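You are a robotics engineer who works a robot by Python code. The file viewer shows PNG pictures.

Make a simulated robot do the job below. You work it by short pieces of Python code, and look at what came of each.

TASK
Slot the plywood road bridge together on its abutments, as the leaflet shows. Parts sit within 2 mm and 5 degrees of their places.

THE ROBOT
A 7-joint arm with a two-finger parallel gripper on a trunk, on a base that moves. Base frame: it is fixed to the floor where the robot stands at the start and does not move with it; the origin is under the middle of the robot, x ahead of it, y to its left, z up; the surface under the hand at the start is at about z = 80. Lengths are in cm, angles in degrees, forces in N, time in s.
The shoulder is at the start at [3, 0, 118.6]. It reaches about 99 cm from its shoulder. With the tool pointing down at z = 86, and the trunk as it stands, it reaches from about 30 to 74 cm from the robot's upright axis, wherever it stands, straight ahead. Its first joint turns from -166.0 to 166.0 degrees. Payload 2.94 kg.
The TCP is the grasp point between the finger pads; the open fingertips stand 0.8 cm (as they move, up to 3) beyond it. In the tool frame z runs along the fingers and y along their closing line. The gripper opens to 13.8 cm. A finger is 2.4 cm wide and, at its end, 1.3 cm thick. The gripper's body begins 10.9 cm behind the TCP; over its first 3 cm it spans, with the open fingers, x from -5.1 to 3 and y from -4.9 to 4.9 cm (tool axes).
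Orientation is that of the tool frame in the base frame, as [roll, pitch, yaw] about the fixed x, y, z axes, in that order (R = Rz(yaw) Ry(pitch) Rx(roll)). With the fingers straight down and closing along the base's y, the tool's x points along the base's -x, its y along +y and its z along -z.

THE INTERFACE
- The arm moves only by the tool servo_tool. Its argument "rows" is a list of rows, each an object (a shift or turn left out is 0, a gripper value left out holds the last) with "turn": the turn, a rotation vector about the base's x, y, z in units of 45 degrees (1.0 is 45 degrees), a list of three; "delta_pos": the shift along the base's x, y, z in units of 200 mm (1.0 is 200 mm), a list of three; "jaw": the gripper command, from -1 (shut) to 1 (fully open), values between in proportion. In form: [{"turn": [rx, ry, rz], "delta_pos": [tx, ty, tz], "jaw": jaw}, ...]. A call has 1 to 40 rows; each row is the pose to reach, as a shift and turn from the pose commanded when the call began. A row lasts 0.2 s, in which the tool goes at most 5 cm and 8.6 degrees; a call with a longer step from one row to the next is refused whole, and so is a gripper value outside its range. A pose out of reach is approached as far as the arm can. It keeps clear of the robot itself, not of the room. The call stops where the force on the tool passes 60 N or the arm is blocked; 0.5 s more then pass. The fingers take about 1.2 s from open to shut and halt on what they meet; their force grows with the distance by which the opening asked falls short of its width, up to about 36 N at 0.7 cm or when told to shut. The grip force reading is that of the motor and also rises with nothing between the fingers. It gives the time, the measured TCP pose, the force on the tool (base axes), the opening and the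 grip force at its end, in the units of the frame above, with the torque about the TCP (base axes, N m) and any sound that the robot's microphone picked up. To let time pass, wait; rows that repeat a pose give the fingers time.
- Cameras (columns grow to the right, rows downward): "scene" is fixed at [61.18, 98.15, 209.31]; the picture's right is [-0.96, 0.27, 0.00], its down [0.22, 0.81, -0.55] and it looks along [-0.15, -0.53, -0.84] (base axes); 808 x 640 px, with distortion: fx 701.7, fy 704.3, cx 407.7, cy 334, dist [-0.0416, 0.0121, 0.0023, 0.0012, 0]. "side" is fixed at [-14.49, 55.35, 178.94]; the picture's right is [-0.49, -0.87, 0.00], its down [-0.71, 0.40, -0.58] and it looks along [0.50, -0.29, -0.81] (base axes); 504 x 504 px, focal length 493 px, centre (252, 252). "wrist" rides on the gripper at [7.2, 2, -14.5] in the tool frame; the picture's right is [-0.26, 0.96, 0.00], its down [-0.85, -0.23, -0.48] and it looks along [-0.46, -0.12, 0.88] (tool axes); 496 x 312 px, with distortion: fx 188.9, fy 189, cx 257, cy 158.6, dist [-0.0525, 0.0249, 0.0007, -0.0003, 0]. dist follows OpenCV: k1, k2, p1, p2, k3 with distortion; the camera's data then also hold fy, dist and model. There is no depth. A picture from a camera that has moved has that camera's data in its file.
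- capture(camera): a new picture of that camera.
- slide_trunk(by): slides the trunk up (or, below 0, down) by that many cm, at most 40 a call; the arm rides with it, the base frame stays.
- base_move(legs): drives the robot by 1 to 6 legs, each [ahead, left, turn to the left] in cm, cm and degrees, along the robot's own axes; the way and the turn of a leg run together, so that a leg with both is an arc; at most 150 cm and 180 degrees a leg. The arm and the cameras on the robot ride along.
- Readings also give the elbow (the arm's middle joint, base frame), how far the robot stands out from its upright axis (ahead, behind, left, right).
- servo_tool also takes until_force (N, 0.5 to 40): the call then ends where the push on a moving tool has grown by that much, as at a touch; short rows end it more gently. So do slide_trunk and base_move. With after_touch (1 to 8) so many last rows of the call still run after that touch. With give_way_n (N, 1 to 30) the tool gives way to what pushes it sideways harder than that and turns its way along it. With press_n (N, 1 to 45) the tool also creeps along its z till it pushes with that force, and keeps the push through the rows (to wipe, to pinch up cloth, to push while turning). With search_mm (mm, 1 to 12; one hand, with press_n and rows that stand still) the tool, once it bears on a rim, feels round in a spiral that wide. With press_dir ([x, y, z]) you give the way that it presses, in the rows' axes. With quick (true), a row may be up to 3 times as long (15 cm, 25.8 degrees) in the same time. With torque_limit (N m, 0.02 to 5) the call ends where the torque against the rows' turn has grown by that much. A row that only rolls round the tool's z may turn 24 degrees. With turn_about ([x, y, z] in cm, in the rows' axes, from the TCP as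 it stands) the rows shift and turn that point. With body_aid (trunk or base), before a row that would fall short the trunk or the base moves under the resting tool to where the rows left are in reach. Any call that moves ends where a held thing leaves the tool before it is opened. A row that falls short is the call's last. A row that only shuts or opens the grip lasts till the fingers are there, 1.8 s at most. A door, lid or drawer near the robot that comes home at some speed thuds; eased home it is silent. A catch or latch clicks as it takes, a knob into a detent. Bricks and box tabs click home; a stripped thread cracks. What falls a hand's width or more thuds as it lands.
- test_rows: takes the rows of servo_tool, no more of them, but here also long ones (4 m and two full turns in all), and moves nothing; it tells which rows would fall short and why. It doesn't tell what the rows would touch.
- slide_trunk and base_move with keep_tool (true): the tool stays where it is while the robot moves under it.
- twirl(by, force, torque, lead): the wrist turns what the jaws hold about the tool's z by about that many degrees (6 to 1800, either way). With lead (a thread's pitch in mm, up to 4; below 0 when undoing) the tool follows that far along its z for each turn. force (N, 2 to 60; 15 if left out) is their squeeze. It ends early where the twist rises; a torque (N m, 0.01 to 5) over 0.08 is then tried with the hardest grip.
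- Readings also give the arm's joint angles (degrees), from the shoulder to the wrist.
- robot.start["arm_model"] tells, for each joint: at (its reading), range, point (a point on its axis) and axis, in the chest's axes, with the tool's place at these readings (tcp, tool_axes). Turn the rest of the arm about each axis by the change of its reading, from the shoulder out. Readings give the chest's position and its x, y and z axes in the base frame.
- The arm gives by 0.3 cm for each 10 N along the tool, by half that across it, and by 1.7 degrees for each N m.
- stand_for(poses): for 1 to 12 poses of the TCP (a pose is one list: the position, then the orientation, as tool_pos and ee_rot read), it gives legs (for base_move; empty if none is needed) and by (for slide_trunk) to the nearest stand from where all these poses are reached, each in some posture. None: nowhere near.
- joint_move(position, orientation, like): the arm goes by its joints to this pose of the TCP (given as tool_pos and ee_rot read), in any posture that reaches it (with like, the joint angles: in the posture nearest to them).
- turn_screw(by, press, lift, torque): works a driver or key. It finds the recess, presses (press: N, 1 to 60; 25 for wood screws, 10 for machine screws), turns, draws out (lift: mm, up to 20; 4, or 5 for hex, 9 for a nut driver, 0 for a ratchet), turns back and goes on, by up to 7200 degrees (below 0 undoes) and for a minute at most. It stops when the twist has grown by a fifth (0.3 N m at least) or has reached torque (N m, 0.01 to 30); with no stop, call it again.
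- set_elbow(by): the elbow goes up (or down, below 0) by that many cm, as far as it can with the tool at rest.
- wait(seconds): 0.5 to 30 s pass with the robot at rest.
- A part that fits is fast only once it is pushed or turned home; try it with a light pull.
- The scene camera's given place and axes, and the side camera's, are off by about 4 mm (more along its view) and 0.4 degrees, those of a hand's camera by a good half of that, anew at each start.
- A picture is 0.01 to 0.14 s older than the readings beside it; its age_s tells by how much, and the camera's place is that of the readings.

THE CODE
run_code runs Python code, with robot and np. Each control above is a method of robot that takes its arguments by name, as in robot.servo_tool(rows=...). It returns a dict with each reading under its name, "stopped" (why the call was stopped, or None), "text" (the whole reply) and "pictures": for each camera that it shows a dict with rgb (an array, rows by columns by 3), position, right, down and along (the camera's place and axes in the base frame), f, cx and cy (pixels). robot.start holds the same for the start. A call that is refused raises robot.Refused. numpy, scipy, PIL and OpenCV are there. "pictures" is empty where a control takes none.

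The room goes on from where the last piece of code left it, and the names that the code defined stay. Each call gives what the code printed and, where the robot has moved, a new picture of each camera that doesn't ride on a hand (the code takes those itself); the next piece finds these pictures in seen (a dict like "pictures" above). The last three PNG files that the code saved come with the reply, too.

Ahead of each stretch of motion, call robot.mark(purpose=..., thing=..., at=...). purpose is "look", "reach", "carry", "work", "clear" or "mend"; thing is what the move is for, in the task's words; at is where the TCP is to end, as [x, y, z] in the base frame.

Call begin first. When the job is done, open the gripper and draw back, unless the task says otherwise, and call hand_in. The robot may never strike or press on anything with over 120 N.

Request:
begin()

```text
The code runs in /workdir/runs/start0.
clock: 0.0
tool_pos: [40.16, -23.83, 115.16]
ee_rot: [179.9, 0.1, -180.0]
wrist_force: [0.0, -0.5, -0.2]
wrist_torque: [0.01, -0.05, 0.0]
finger_gap: 13.79
finger_force: 0.1
joint angles: [36.2, 12.0, 4.1, 101.7, -0.9, 66.4, -31.8]
elbow: [11.63, -6.18, 153.08]
trunk travel left (down, up): [-40.7, 4.7]
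robot x, y, heading: [-0.04, 0.39, -0.1]
stands out: [45.3, 28.3, 28.3, 33.2]
chest position: [-0.01, -0.04, 118.56]
chest axes: [[1.0, 0.0, 0.0], [0.0, 1.0, 0.0], [0.0, 0.0, 1.0]]
at 0 s; pictures: scene, side
```

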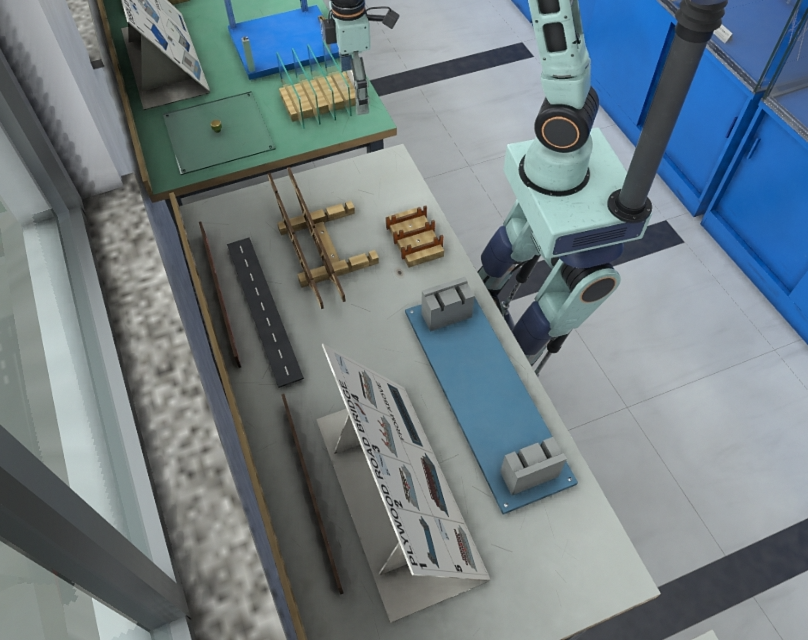

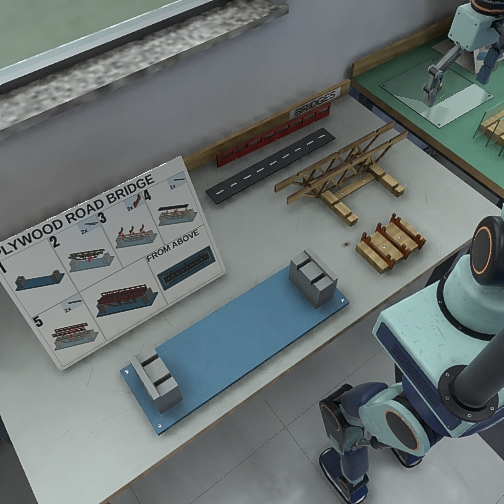

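```python
import numpy as np, cv2, os
from PIL import Image
print(os.getcwd())
st=robot.start
print({k:(v if k not in('pictures',) else list(v)) for k,v in st.items()})
P={}
for c in ['scene','side','wrist']:
    r=robot.capture(camera=c)
    P[c]=r['pictures'][c]
    print(c,{k:v for k,v in P[c].items() if k!='rgb'})
    Image.fromarray(P[c]['rgb']).save(f'{c}0.png')
def crop(p,box,s,name):
    im=Image.fromarray(p['rgb'] if isinstance(p,dict) else p).crop(box)
    im=im.resize((int(im.width*s),int(im.height*s)),Image.LANCZOS); im.save(name)
crop(P['side'],(0,140,240,380),5,'a.png')
crop(P['scene'],(300,330,500,600),4,'b.png')
crop(P['wrist'],(0,0,496,312),2.5,'c.png')
```

```text
/workdir/runs/start0
{'stopped': None, 'text': 'clock: 0.0\ntool_pos: [40.16, -23.83, 115.16]\nee_rot: [179.9, 0.1, -180.0]\nwrist_force: [0.0, -0.5, -0.2]\nwrist_torque: [0.01, -0.05, 0.0]\nfinger_gap: 13.79\nfinger_force: 0.1\njoint angles: [36.2, 12.0, 4.1, 101.7, -0.9, 66.4, -31.8]\nelbow: [11.63, -6.18, 153.08]\ntrunk travel left (down, up): [-40.7, 4.7]\nrobot x, y, heading: [-0.04, 0.39, -0.1]\nstands out: [45.3, 28.3, 28.3, 33.2]\nchest position: [-0.01, -0.04, 118.56]\nchest axes: [[1.0, 0.0, 0.0], [0.0, 1.0, 0.0], [0.0, 0.0, 1.0]]', 'clock': 0.0, 'tool_pos': [40.16, -23.83, 115.16], 'ee_rot': [179.9, 0.1, -180.0], 'wrist_force': [0.0, -0.5, -0.2], 'wrist_torque': [0.01, -0.05, 0.0], 'finger_gap': 13.79, 'finger_force': 0.1, 'joint angles': [36.2, 12.0, 4.1, 101.7, -0.9, 66.4, -31.8], 'elbow': [11.63, -6.18, 153.08], 'trunk travel left (down, up)': [-40.7, 4.7], 'robot x, y, heading': [-0.04, 0.39, -0.1], 'stands out': [45.3, 28.3, 28.3, 33.2], 'chest position': [-0.01, -0.04, 118.56], 'chest axes': [[1.0, 0.0, 0.0], [0.0, 1.0, 0.0], [0.0, 0.0, 1.0]], 'pictures': ['scene', 'wrist', 'side'],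 'arm_model': {'at': [36.19, 11.97, 4.09, 101.71, -0.93, 66.35, -31.81], 'range': [[-164.0, 164.0], [-84.0, 118.0], [-147.0, 147.0], [2.0, 147.0], [-164.0, 164.0], [-115.0, 115.0], [-172.0, 172.0]], 'point': [[3.0, 0.0, -14.0], [3.0, 0.0, 0.0], [4.81, -1.32, 10.57], [11.86, -6.18, 34.51], [21.72, -12.36, 33.15], [40.24, -23.86, 23.6], [40.24, -23.86, 16.6]], 'axis': [[0.0, 0.0, -1.0], [0.5905, 0.807, 0.0], [0.1673, -0.1224, 0.9783], [0.5327, 0.8462, 0.0148], [0.7784, -0.483, -0.4011], [0.5272, 0.8497, 0.0], [0.0, -0.0001, -1.0]], 'slides': [False, False, False, False, False, False, False], 'tcp': [40.24, -23.86, -3.6], 'tool_axes': [[-1.0, 0.0001, 0.0], [0.0001, 1.0, -0.0001], [0.0, -0.0001, -1.0]]}}
scene {'position': array([ 61.18,  98.15, 209.31]), 'right': array([-0.964 ,  0.2659,  0.    ]), 'down': array([ 0.2228,  0.8075, -0.5461]), 'along': array([-0.1452, -0.5265, -0.8377]), 'f': 701.7, 'cx': 407.7, 'cy': 334.0, 'fy': 704.3, 'dist': array([-0.0416,  0.0121,  0.0023,  0.0012,  0.    ]), 'model': 'radial', 'age_s': 0.034}
side {'position': array([-14.49,  55.35, 178.94]), 'right': array([-0.4932, -0.8699,  0.    ]), 'down': array([-0.7086,  0.4017, -0.5801]), 'along': array([ 0.5047, -0.2861, -0.8145]), 'f': 492.8, 'cx': 252.0, 'cy': 252.0, 'age_s': 0.049}
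wrist {'position': array([ 33.07, -21.86, 129.74]), 'right': array([0.262, 0.965, 0.   ]), 'down': array([ 0.8479, -0.2302,  0.4775]), 'along': array([ 0.4608, -0.1251, -0.8787]), 'f': 188.9, 'cx': 257.0, 'cy': 158.6, 'fy': 189.0, 'dist': array([-0.0525,  0.0249,  0.0007, -0.0003,  0.    ]), 'model': 'radial', 'age_s': 0.036}
at 0 s; pictures: a.png, b.png, c.png
```

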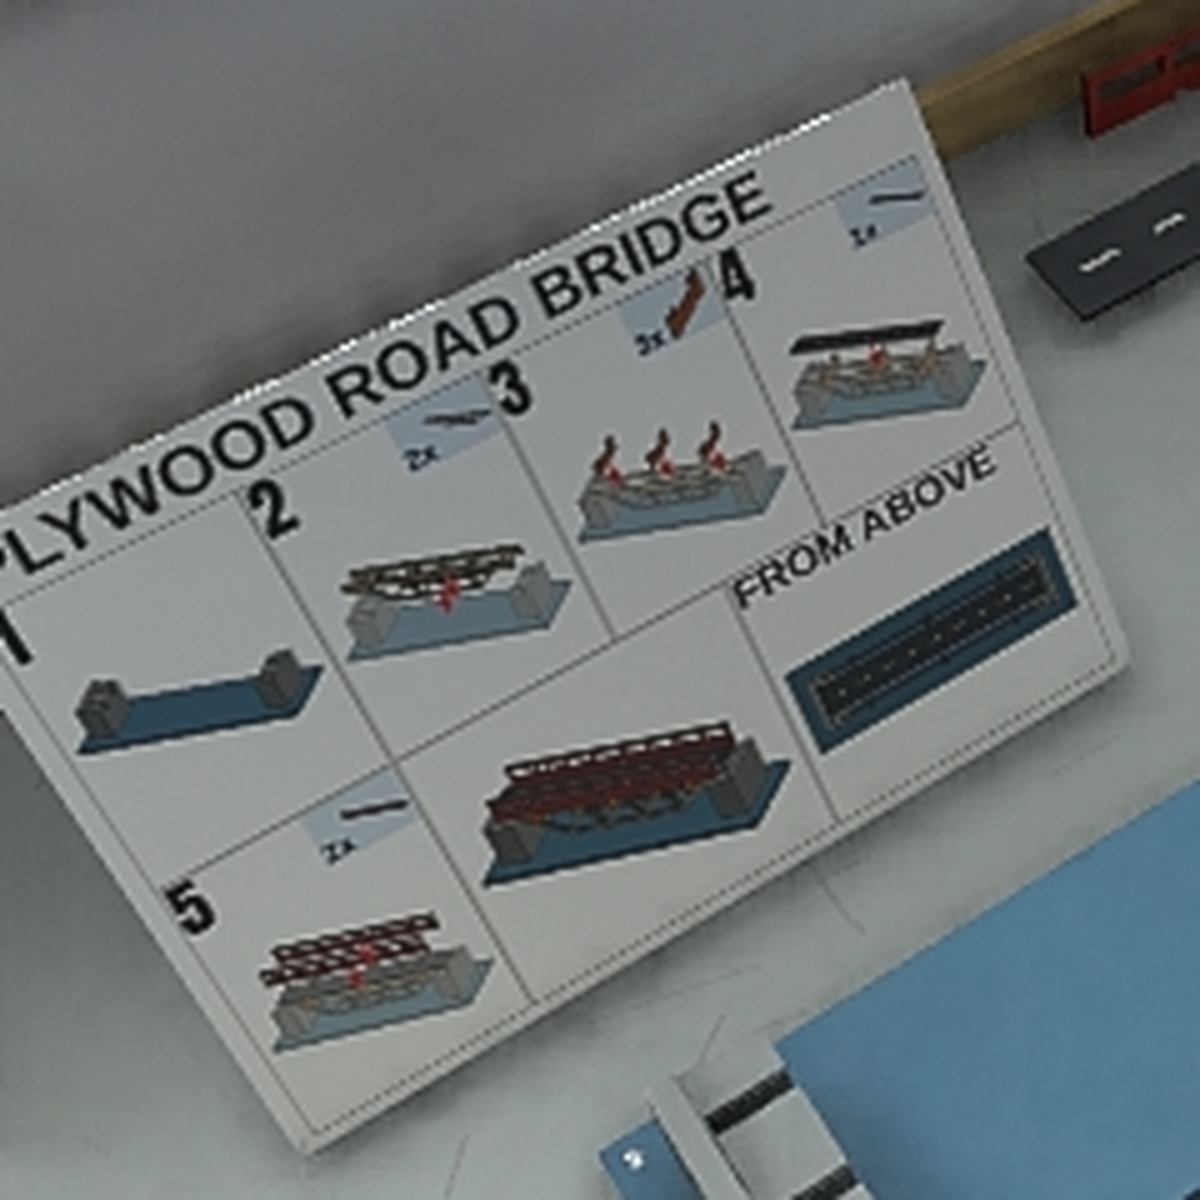

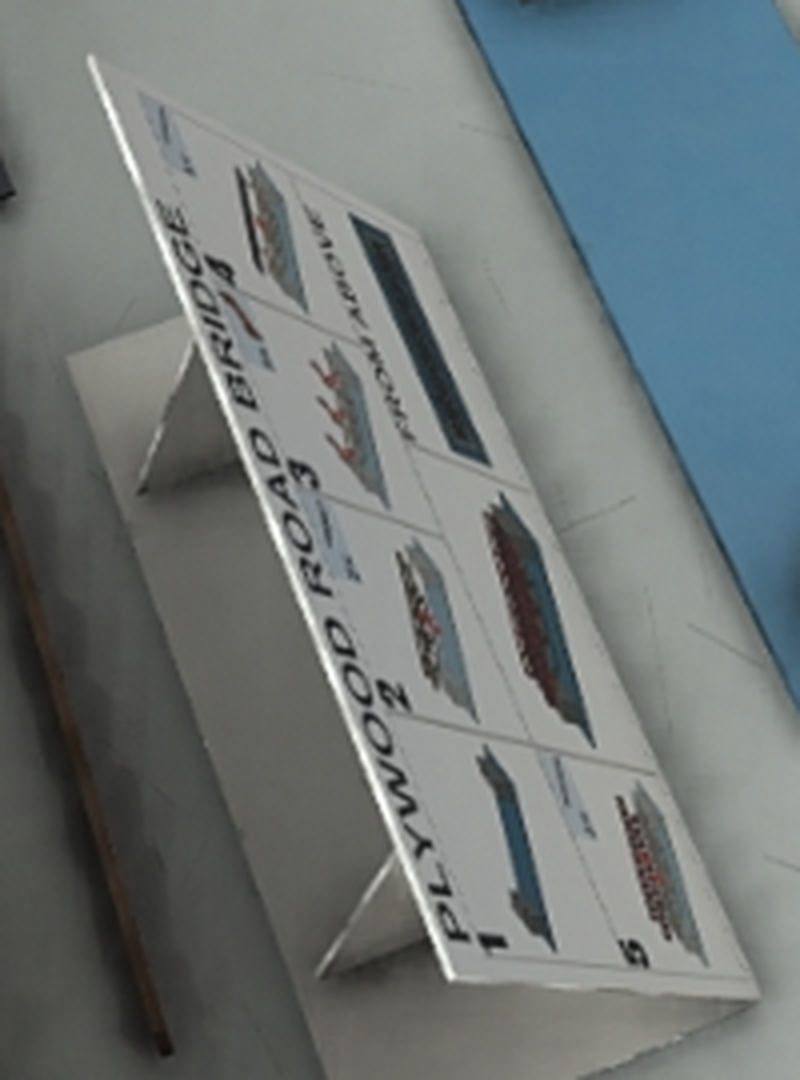

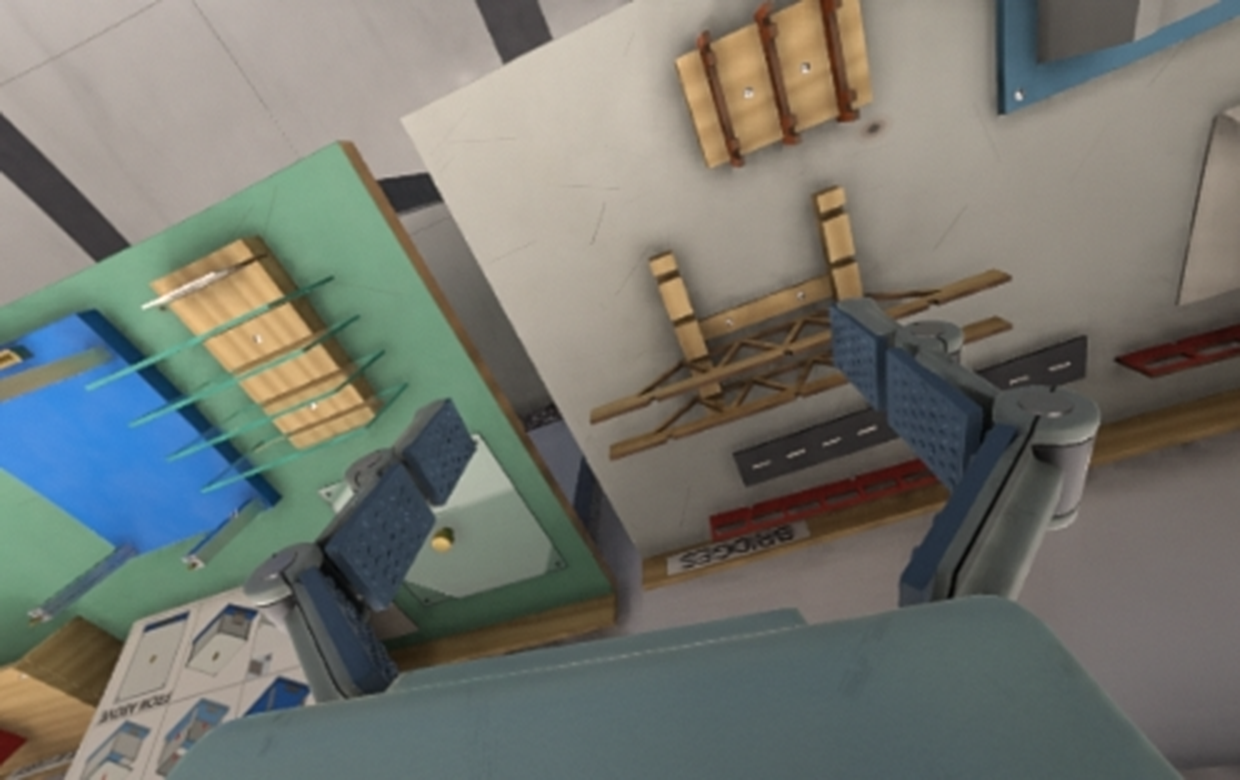

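```python
crop(P['side'],(190,85,440,285),6,'a.png')
crop(P['scene'],(185,155,465,405),5,'b.png')
crop(P['scene'],(390,260,600,530),5,'c.png')
```

```text
at 0 s; pictures: a.png, b.png, c.png
```

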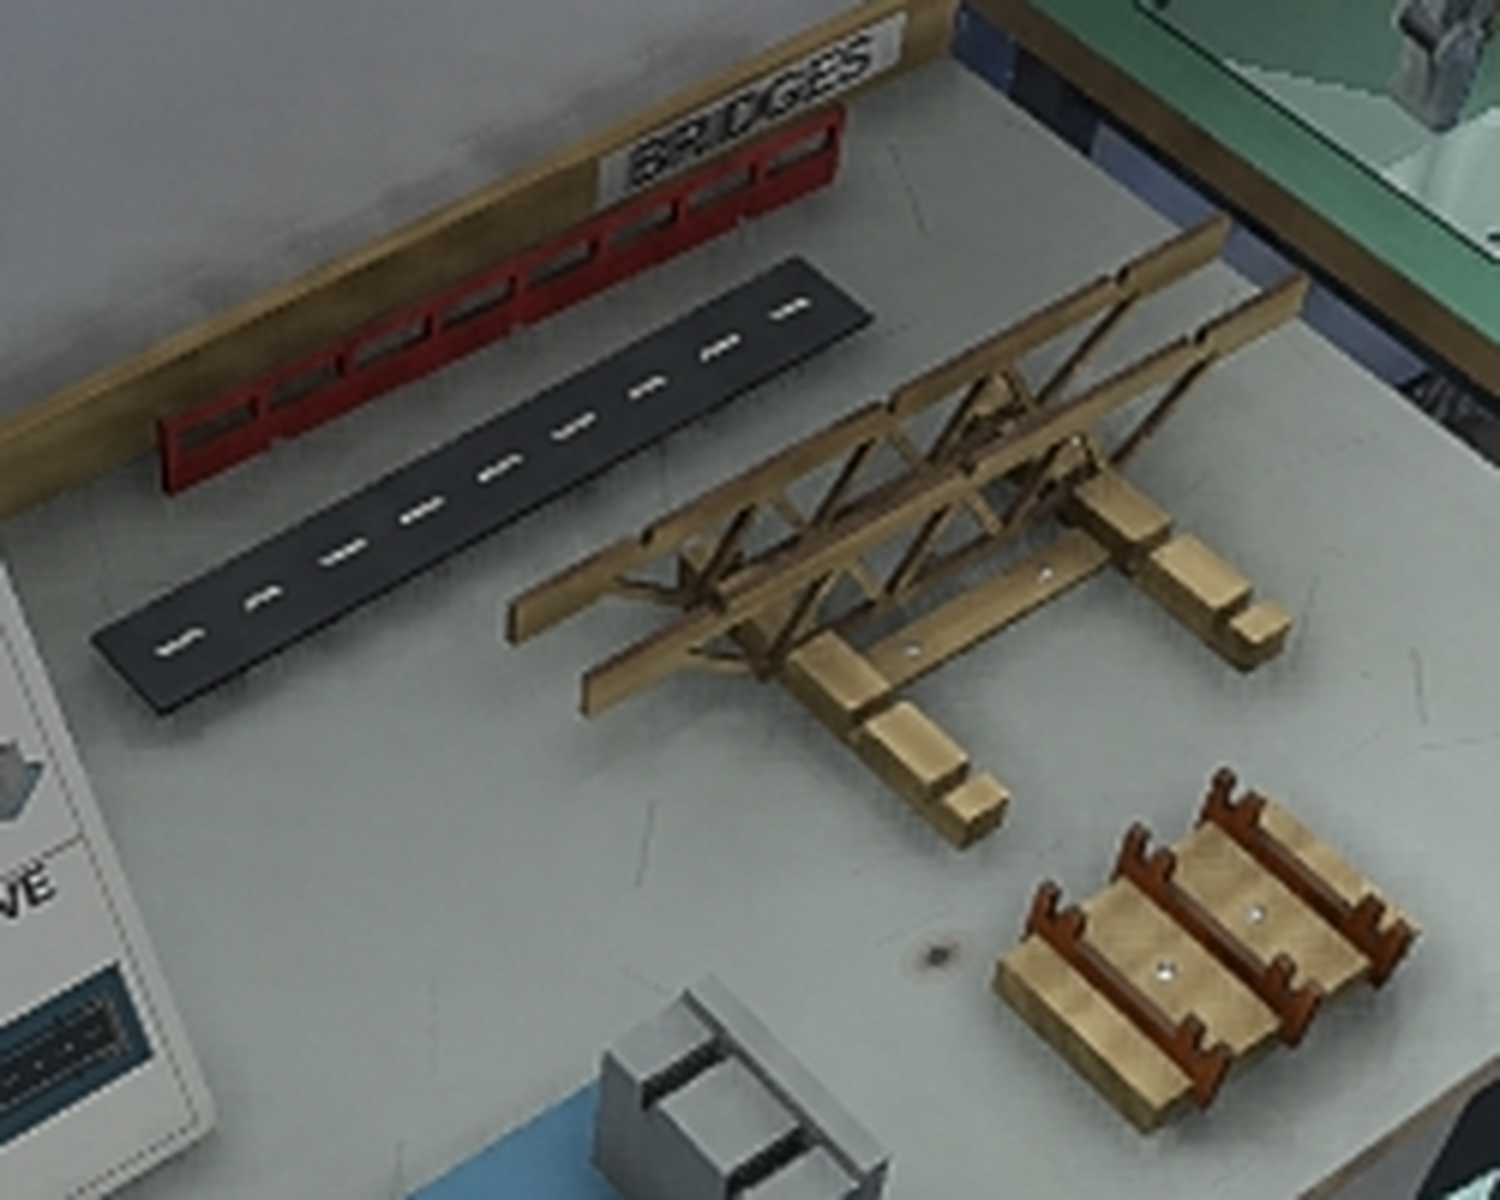

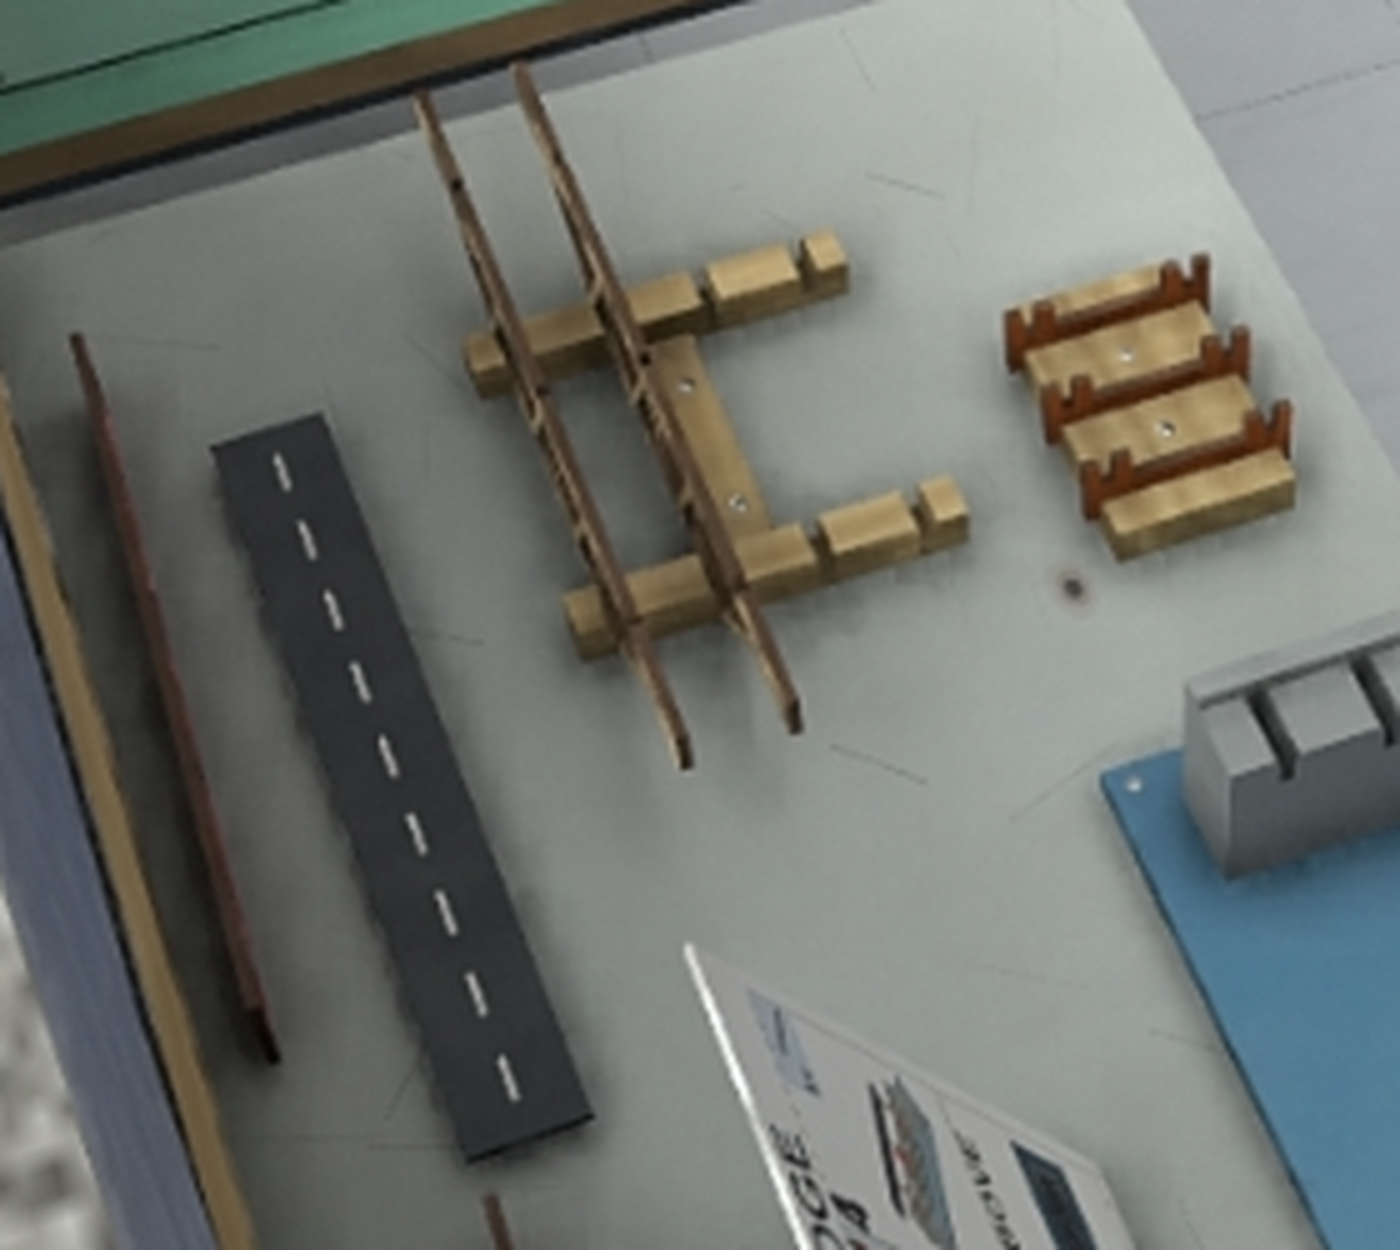

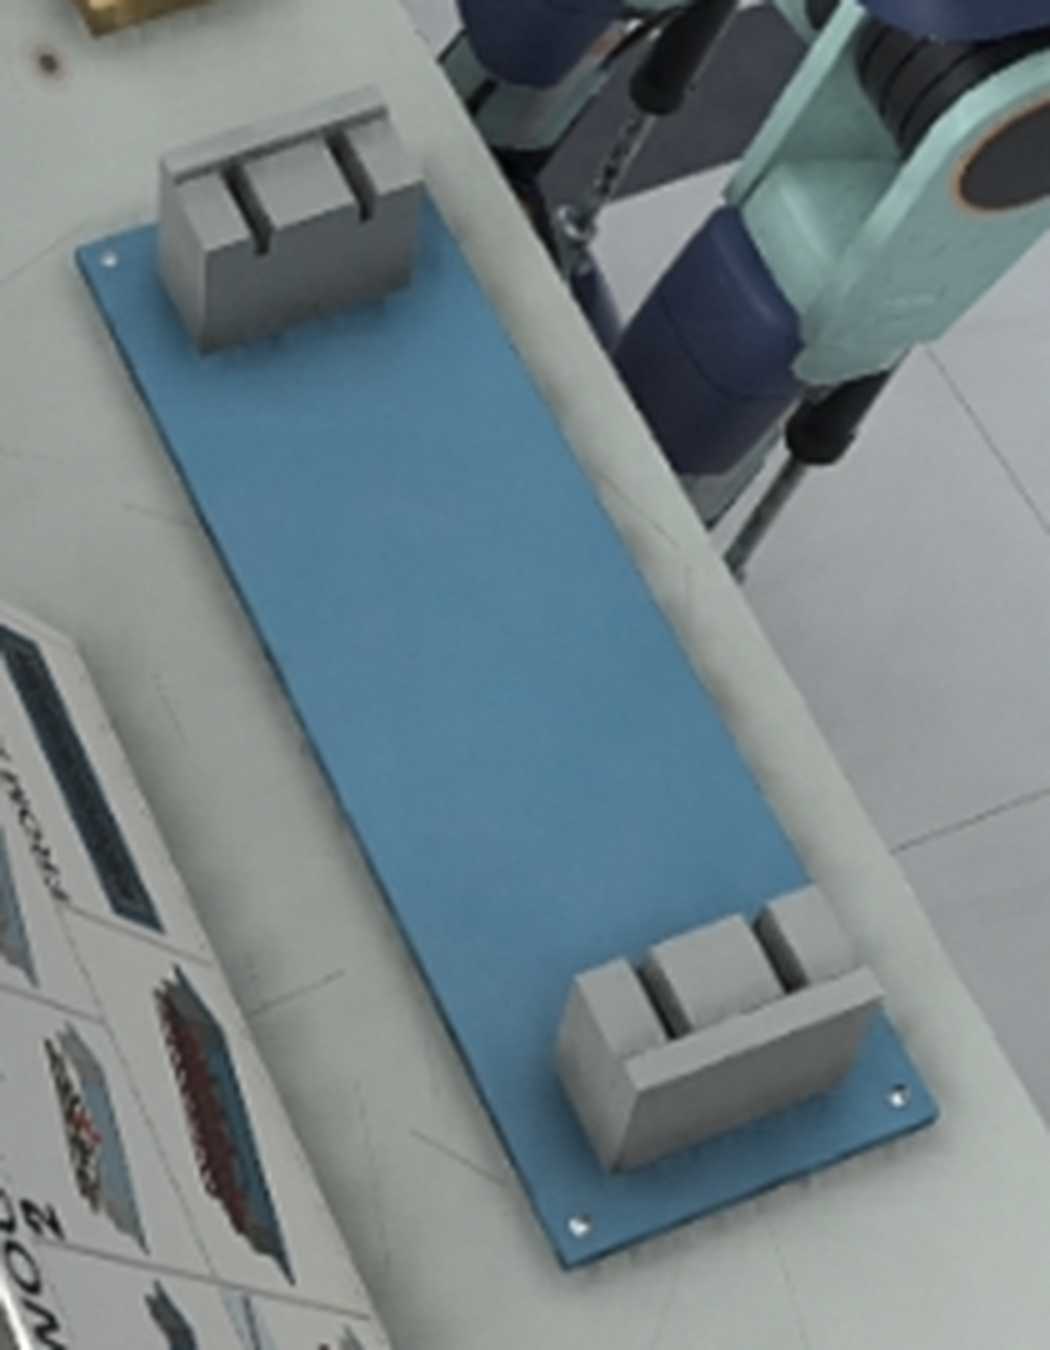

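```python
from scipy.spatial.transform import Rotation as Rot
from scipy.optimize import least_squares
from PIL import ImageDraw
np.set_printoptions(precision=3,suppress=True,linewidth=160)
def K(p): return np.array([[p['f'],0,p['cx']],[0,p.get('fy',p['f']),p['cy']],[0,0,1.]])
def D(p): return np.array(p.get('dist',np.zeros(5)),float)
def RC(p):
    M=np.array([p['right'],p['down'],p['along']],float)
    u,s,vt=np.linalg.svd(M); return u@vt
def proj(p,X):
    X=np.atleast_2d(np.array(X,float)); Y=(X-p['position'])@RC(p).T
    x=Y[:,0]/Y[:,2]; y=Y[:,1]/Y[:,2]; k1,k2,p1,p2,k3=D(p); r2=x*x+y*y
    g=1+k1*r2+k2*r2*r2+k3*r2**3
    xd=x*g+2*p1*x*y+p2*(r2+2*x*x); yd=y*g+p1*(r2+2*y*y)+2*p2*x*y
    k=K(p); return np.c_[k[0,0]*xd+k[0,2],k[1,1]*yd+k[1,2]]
def ray(p,uv):
    k=K(p); xd=(uv[0]-k[0,2])/k[0,0]; yd=(uv[1]-k[1,2])/k[1,1]; x,y=xd,yd; k1,k2,p1,p2,k3=D(p)
    for i in range(40):
        r2=x*x+y*y; g=1+k1*r2+k2*r2*r2+k3*r2**3
        x=(xd-(2*p1*x*y+p2*(r2+2*x*x)))/g; y=(yd-(p1*(r2+2*y*y)+2*p2*x*y))/g
    d=RC(p).T@np.array([x,y,1.]); return d/np.linalg.norm(d)
def onz(p,uv,z):
    d=ray(p,uv); return p['position']+d*(z-p['position'][2])/d[2]
def tri(obs):
    A=np.zeros((3,3));b=np.zeros(3)
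    for p,uv in obs:
        d=ray(p,uv);M=np.eye(3)-np.outer(d,d);A+=M;b+=M@p['position']
    X=np.linalg.solve(A,b); return X,[np.round(proj(p,X)[0]-uv,1) for p,uv in obs]
# crop coords -> pixel coords (continuous, pixel edge convention)
sd=lambda u,v:(P['side'],np.array([190+u/6,85+v/6]))
sc=lambda u,v:(P['scene'],np.array([185+u/5,155+v/5]))
sc2=lambda u,v:(P['scene'],np.array([390+u/5,260+v/5]))
wr=lambda u,v:(P['wrist'],np.array([u/2.5,v/2.5]))
F={'deck far+y':[sd(90,638),sc(468,1160),wr(1086,378)],'deck near+y':[sd(162,712),sc(594,1113),wr(1086,337)],
'deck far-y':[sd(800,256),sc(211,447),wr(745,487)],'deck near-y':[sd(875,316),sc(323,412),wr(734,453)],
'trussF +y top':[sd(510,603),sc(682,738),wr(1008,324)],'trussN +y top':[sd(586,677),sc(793,701),wr(1008,277)],
'trussF -y top':[sd(1226,214),sc(421,93),wr(612,456)],'trussN -y top':[sd(1304,272),sc(519,63),wr(592,420)],
'rail +y top':[sd(163,422),sc(258,1010)],'rail -y top':[sd(843,104),sc(76,335),wr(712,540)],
'rail +y bot':[sd(168,493),sc(274,1060)],
'beam3 far top':[sd(1046,882),sc(1086,464)],'beam1 far top':[sd(1222,768),sc(1010,312)],
'beam3 near top':[sd(1224,1050),sc(1286,402)],'beam1 near top':[sd(1406,925),sc(1204,256)],
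'stain':[sd(937,956),sc(1072,587),wr(874,128)],
'scr1':[sd(1166,970),sc(1166,429),wr(806,68)],'scr2':[sd(1256,913),sc(1127,354),wr(749,92)],
'scr3':[sd(912,650),sc(739,502),wr(801,295)],'scr4':[sd(1046,573),sc(686,385),wr(729,322)],
}
for k,o in F.items(): print(k,*tri(o))
for n,uv in dict(a=(283.5,394),b=(340,589),c=(342,594)).items():
    print(n,onz(P['scene'],uv,84),onz(P['scene'],uv,80))
crop(P['side'],(110,335,200,445),10,'a.png')
crop(P['side'],(275,240,360,325),12,'b.png')
crop(P['scene'],(260,380,380,610),5,'c.png')
```

```text
deck far+y [69.101 22.436 81.273] [array([-0.3,  1.3]), array([-4.1, -2.1]), array([ 1.2, -2. ])]
deck near+y [63.642 21.62  81.213] [array([-0.2,  1.5]), array([-4.2, -2. ]), array([ 1.4, -2.1])]
deck far-y [ 74.234 -19.026  81.616] [array([-0.3,  1.3]), array([-2.6, -2.6]), array([ 0.8, -1.3])]
deck near-y [ 68.659 -19.559  81.731] [array([-0.3,  1.6]), array([-2.2, -2.4]), array([ 0.7, -0.8])]
trussF +y top [56.417  8.413 87.631] [array([0.4, 2.2]), array([-3.8, -1.8]), array([ 1.8, -1.4])]
trussN +y top [51.447  7.86  87.711] [array([0.1, 1.8]), array([-3.9, -1.6]), array([ 1.7, -2.1])]
trussF -y top [ 60.639 -32.494  88.433] [array([-0.5,  1.6]), array([-1.8, -2.5]), array([ 0.8, -0.9])]
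trussN -y top [ 55.72  -33.082  88.51 ] [array([-0.2,  1.3]), array([-1.9, -2.3]), array([ 1. , -1.1])]
rail +y top [75.532 15.56  85.462] [array([-1.4,  2. ]), array([-1.4, -2.9])]
rail -y top [ 79.229 -24.698  84.938] [array([0.1, 1.8]), array([-2.4, -2.6]), array([ 1. , -0.7])]
rail +y bot [75.691 15.42  80.98 ] [array([-1.1,  1.5]), array([-1.1, -2.2])]
beam3 far top [34.796 -2.989 85.867] [array([-1.3,  1.7]), array([-0.9, -2. ])]
beam1 far top [ 35.859 -12.656  86.143] [array([-1.2,  1.5]), array([-0.7, -1.9])]
beam3 near top [24.914 -3.95  85.99 ] [array([-1.2,  1.5]), array([-0.8, -1.8])]
beam1 near top [ 26.015 -13.793  86.077] [array([-1.5,  1.8]), array([-0.8, -2.1])]
stain [36.806 -0.502 80.244] [array([-0.3,  1.5]), array([-3.4, -1.2]), array([ 0.9, -2.6])]
scr1 [30.54  -6.817 82.419] [array([-0.5,  1.7]), array([-3.6, -1.2]), array([ 0.8, -3.4])]
scr2 [ 31.035 -11.8    82.476] [array([-0.6,  1.5]), array([-3.4, -1.2]), array([ 0.5, -3.3])]
scr3 [50.722 -9.112 81.027] [array([-0.1,  1.2]), array([-3.1, -1.6]), array([ 0.8, -2. ])]
scr4 [ 51.637 -17.06   81.027] [array([-0.5,  1. ]), array([-3., -2.]), array([ 0.6, -2.2])]
a [67.519 26.613 84.   ] [67.722 24.329 80.   ]
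b [64.722 66.832 84.   ] [64.835 65.833 80.   ]
c [64.571 67.739 84.   ] [64.679 66.768 80.   ]
at 0 s; pictures: a.png, b.png, c.png
```

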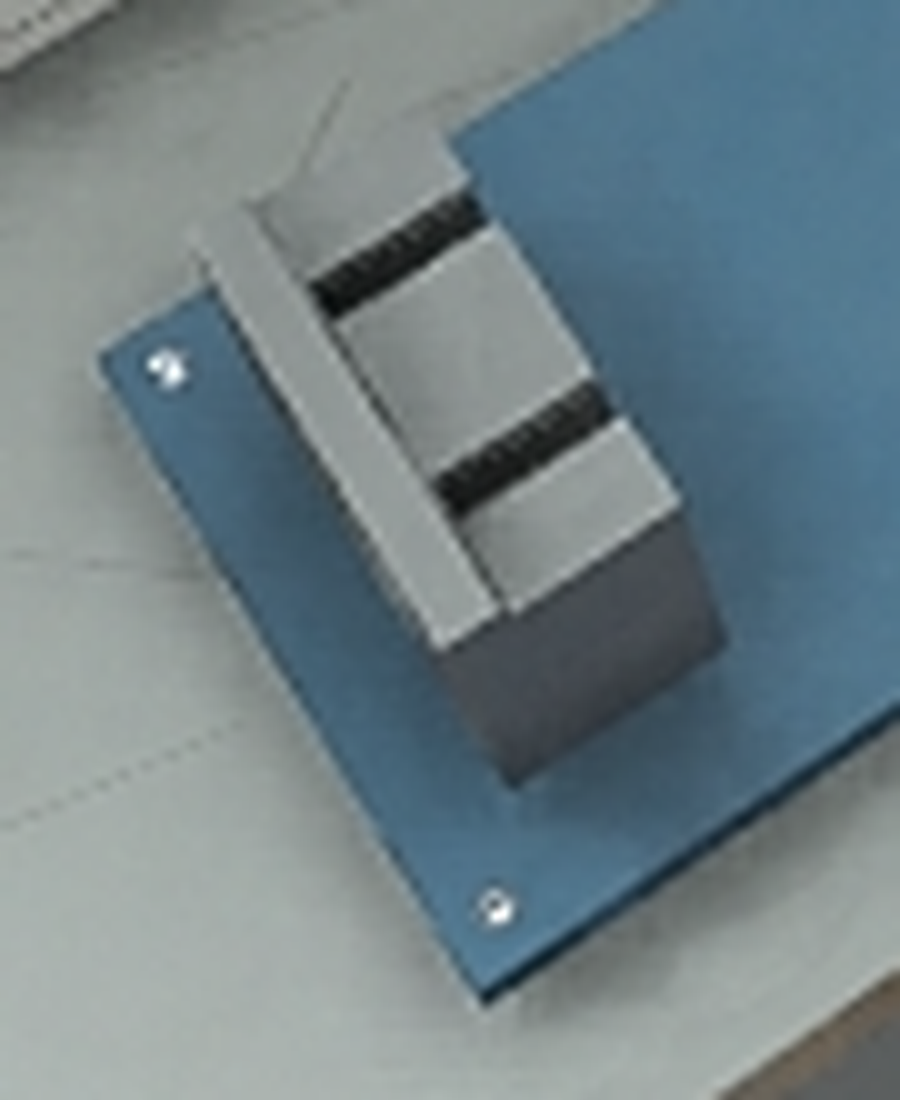

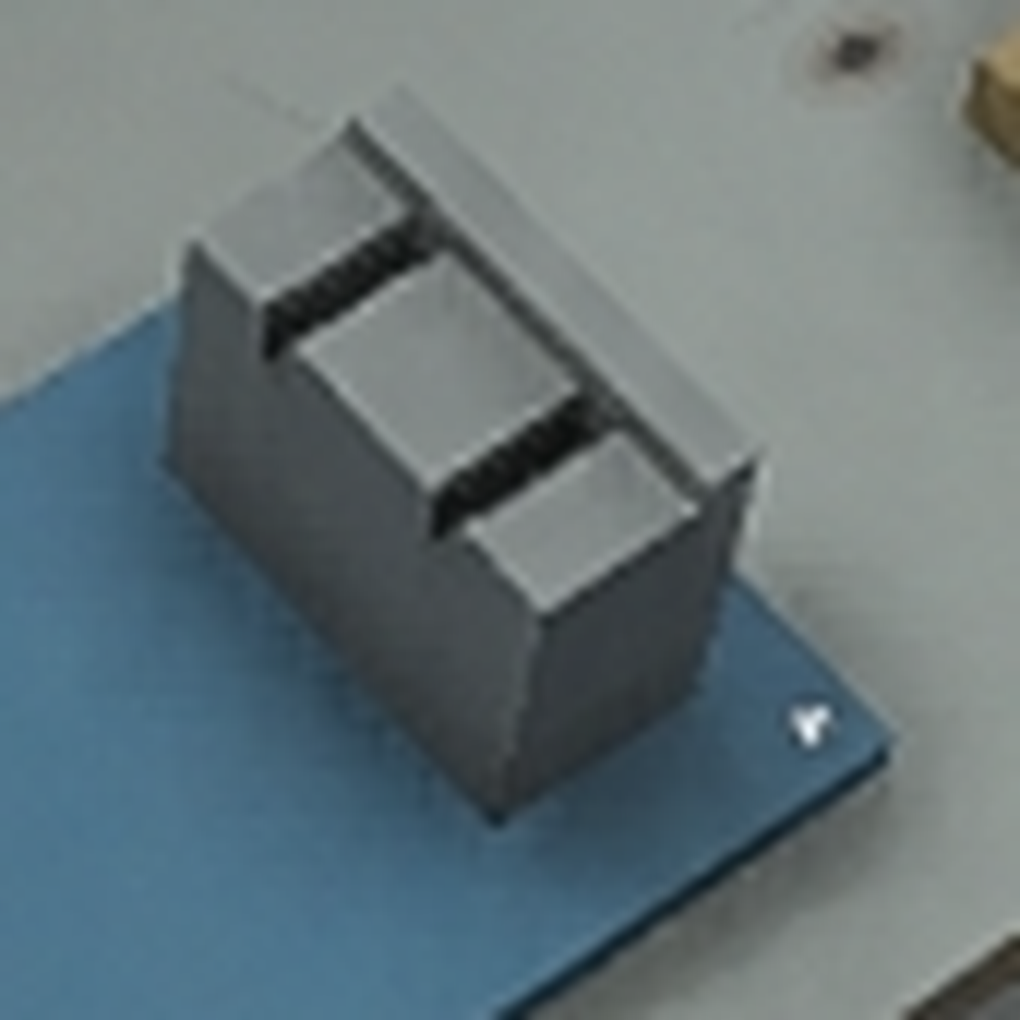

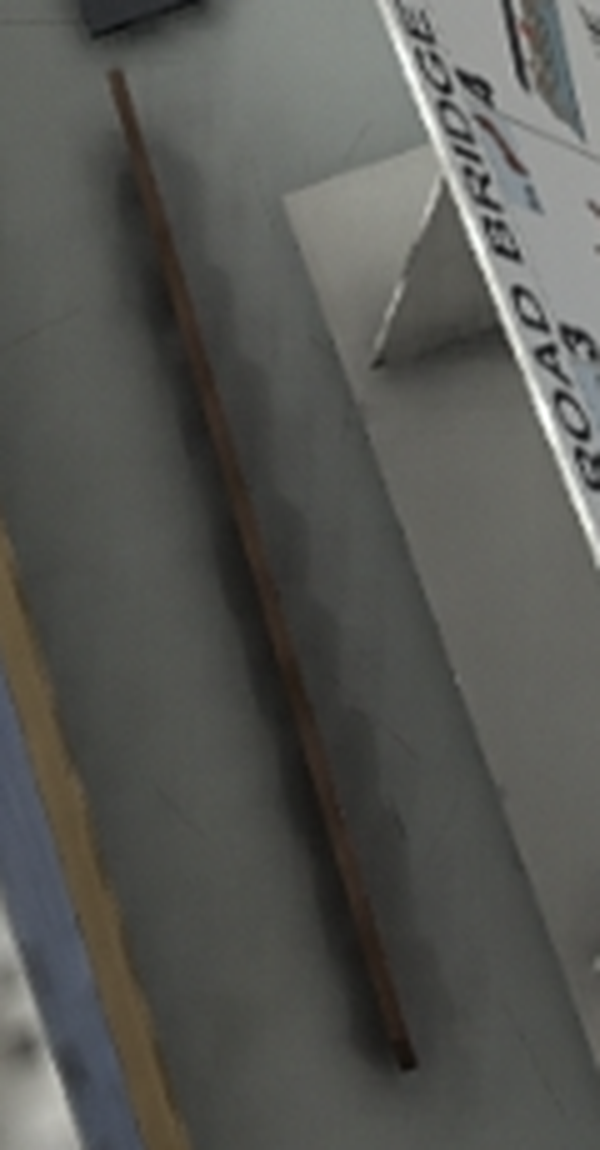

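```python
sa=lambda u,v:(P['side'],np.array([110+u/10,335+v/10]))
sb=lambda u,v:(P['side'],np.array([275+u/12,240+v/12]))
scf=lambda u,v:(P['scene'],np.array([u,v],float)); sdf=lambda u,v:(P['side'],np.array([u,v],float))
F.update({'ps far+y':[sa(167,368),sc2(580,1225)],'ps near+y':[sa(495,908),sc2(897,1097)],'ps far-y':[sc2(108,260),wr(1019,95)],
'A+ near in top':[sa(683,503),sc2(814,884)],'A+ far in top':[sa(435,120),sc2(575,976)],'A+ wall near out':[sa(440,655),sc2(884,996)],'A+ wall far out':[sa(188,235),sc2(637,1092)],
'A- far in top':[sb(193,238),sc2(205,252)],'A- near in top':[sb(543,616),sc2(423,180)],'A- wall far in':[sb(352,117),sc2(174,178)],'A- wall near in':[sb(714,485),sc2(386,108)],
'A- near in bot':[sb(497,826),sc2(409,284)],'A- far in bot':[sb(163,463),sc2(201,353)],
'leaf top -y':[sdf(181,155.5),scf(323,343.5)],'leaf bot -y':[sdf(226,273),scf(405,387)],'leaf bot +y':[sdf(61,371),scf(490,579)],
'tab near -y':[scf(403,144),wr(402,120)]})
for k,o in list(F.items())[20:]: print(k,*tri(o))
print('tab near +y',onz(P['scene'],(660,596),80), 'leaf top +y',onz(P['scene'],(412,575),102))
for uv in [(186,232),(240,410),(297,610)]: print(onz(P['scene'],uv,80))
for poses in ([[77.3,-4.5,84,180,0,95]],[[77.3,-4.5,84,180,0,-85]],[[66,47,84,180,0,95]],[[66,47,84,180,0,-85]],[[69,1,81,180,0,-83]],[[30,-3.5,84,180,0,186]],[[30,-3.5,84,180,0,6]],[[29,33,90,180,0,-85]],[[29,33,90,180,0,95]]):
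    r=robot.stand_for(poses=poses); print(poses,r['text'] if isinstance(r,dict) else r)
```

```text
ps far+y [31.699 59.172 81.942] [array([-1.8,  2.3]), array([-2. , -2.4])]
ps near+y [18.296 57.659 81.929] [array([-1.9,  2.6]), array([-2.2, -2.3])]
ps far-y [37.221 11.888 80.844] [array([-3.2,  0.2]), array([ 1.2, -3.8])]
A+ near in top [20.709 51.535 89.81 ] [array([-2. ,  2.7]), array([-2.1, -2.5])]
A+ far in top [30.377 52.471 89.322] [array([-1.7,  2.3]), array([-1.9, -2.3])]
A+ wall near out [20.093 56.573 90.323] [array([-2. ,  2.7]), array([-2.2, -2.4])]
A+ wall far out [30.012 57.584 90.265] [array([-2. ,  2.5]), array([-2.2, -2.6])]
A- far in top [34.342 18.187 89.908] [array([-1.4,  1.9]), array([-1.1, -2.2])]
A- near in top [24.478 17.21  90.079] [array([-1.4,  1.9]), array([-1.1, -2.1])]
A- wall far in [34.703 14.646 90.705] [array([-1.6,  2.2]), array([-1.3, -2.5])]
A- wall near in [24.951 13.417 90.583] [array([-1.7,  2.3]), array([-1.3, -2.5])]
A- near in bot [24.514 17.197 82.418] [array([-1.5,  2. ]), array([-1.2, -2.1])]
A- far in bot [34.332 18.283 82.382] [array([-1.2,  1.7]), array([-1.1, -1.9])]
leaf top -y [ 58.19   31.382 107.24 ] [array([-1.5,  2.1]), array([-1.4, -2.7])]
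leaf bot -y [43.193 29.956 81.807] [array([-1.1,  1.5]), array([-1.1, -1.8])]
leaf bot +y [38.91  71.015 81.251] [array([-2. ,  2.4]), array([-2.3, -2.6])]
tab near -y [ 24.317 -43.076  79.04 ] [array([-2.7,  0.3]), array([-1. , -3.6])]
tab near +y [10.202 82.274 80.   ] leaf top +y [ 53.372  72.196 102.   ]
[ 83.175 -26.223  80.   ]
[77.043 25.619 80.   ]
[72.93  67.343 80.   ]
[[77.3, -4.5, 84, 180, 0, 95]] legs: [[22.5, 0.0, 0.0], [0.0, 0.0, 15.0]]
by: -40.0
[[77.3, -4.5, 84, 180, 0, -85]] legs: [[22.5, 0.0, 0.0], [0.0, 0.0, 15.0]]
by: -40.0
[[66, 47, 84, 180, 0, 95]] legs: [[22.5, 22.5, 0.0], [0.0, 0.0, 15.0]]
by: -40.0
[[66, 47, 84, 180, 0, -85]] legs: [[22.5, 22.5, 0.0], [0.0, 0.0, 15.0]]
by: -40.0
[[69, 1, 81, 180, 0, -83]] legs: [[15.0, 0.0, 0.0]]
by: -40.0
[[30, -3.5, 84, 180, 0, 186]] legs: []
by: 0.0
[[30, -3.5, 84, 180, 0, 6]] legs: []
by: 0.0
[[29, 33, 90, 180, 0, -85]] legs: []
by: 0.0
[[29, 33, 90, 180, 0, 95]] legs: []
by: 0.0
at 0 s; pictures: scene, side
```

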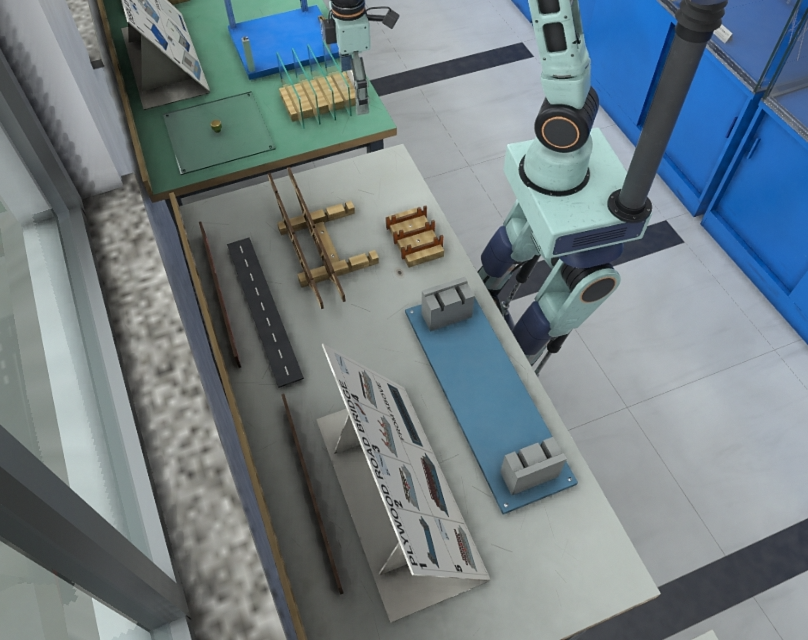

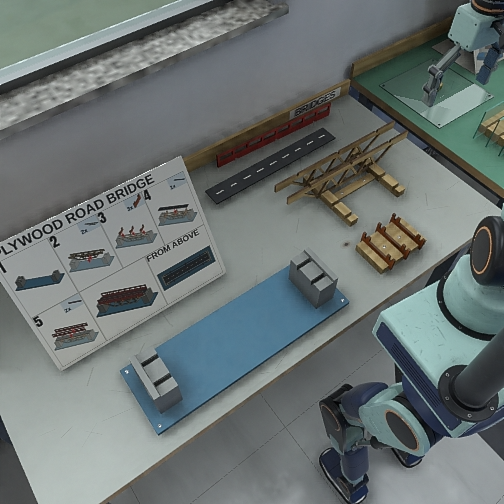

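```python
AM=st['arm_model']
def fk(q):
    R=np.eye(3);t=np.zeros(3);pts=[]
    for i in range(7):
        a=np.array(AM['axis'][i]);a=a/np.linalg.norm(a);p=np.array(AM['point'][i]);pts.append(R@p+t)
        Ri=Rot.from_rotvec(a*np.radians(q[i]-AM['at'][i])).as_matrix()
        t=t+R@(p-Ri@p);R=R@Ri
    return R@np.array(AM['tcp'])+t,R@np.array(AM['tool_axes']).T,pts
def RE(e): return Rot.from_euler('xyz',e,degrees=True)
def DOWN(yaw): return RE([180,0,yaw])
cmd={'p':np.array([40.2,-23.85,115.15]),'R':DOWN(180)}
def row(p,R,jaw=None):
    d={'delta_pos':list(map(float,(np.array(p)-cmd['p'])/20)),'turn':list(map(float,(R*cmd['R'].inv()).as_rotvec(degrees=True)/45))}
    if jaw is not None: d['jaw']=float(jaw)
    return d
for p,y in [([53.6,-12.6,88.5],276),([27.5,35,90],276),([30,-3.5,85],186),([29,20,91],186),([26,50,91],186),([69,1,83],277),([72,-4,86],276),([73,-4,86],276),([74,-4,86],276),([77.3,-4.5,86],275)]:
    r=robot.test_rows(rows=[row(p,DOWN(y))]); print(p,y,r['text'])
for uv in [(508,146),(547,240),(650,205),(600,130)]: print(onz(P['scene'],uv,104.6))
for uv in [(374,322),(384,308),(436,281)]: print(onz(P['side'],uv,104.6))
crop(P['scene'],(460,110,680,390),4.5,'a.png')
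crop(P['side'],(300,260,504,504),5,'b.png')
```

```text
[53.6, -12.6, 88.5] 276 every row is in reach
[27.5, 35, 90] 276 every row is in reach
[30, -3.5, 85] 186 every row is in reach
[29, 20, 91] 186 every row is in reach
[26, 50, 91] 186 every row is in reach
[69, 1, 83] 277 every row is in reach
[72, -4, 86] 276 every row is in reach
[73, -4, 86] 276 every row is in reach
[74, -4, 86] 276 every row is in reach
[77.3, -4.5, 86] 275 would fall short: row 1 (row 1: the arm is stretched; short by 4.6 cm and 9.0 degrees; no clear posture reaches the last pose from here; it does with the base 10.0 cm ahead and 0.0 to the left; it does with the tool turned by [3.0, -30.0, 0.0] degrees about the base axes; with body_aid the robot looks for a place from which the rows are in reach)
[  9.164  -8.67  104.6  ]
[ 10.942  18.479 104.6  ]
[-12.869  15.269 104.6  ]
[-12.337  -8.231 104.6  ]
[  8.877  18.516 104.6  ]
[ 10.169  15.373 104.6  ]
[  9.935   3.907 104.6  ]
at 0 s; pictures: scene, side, a.png, b.png
```

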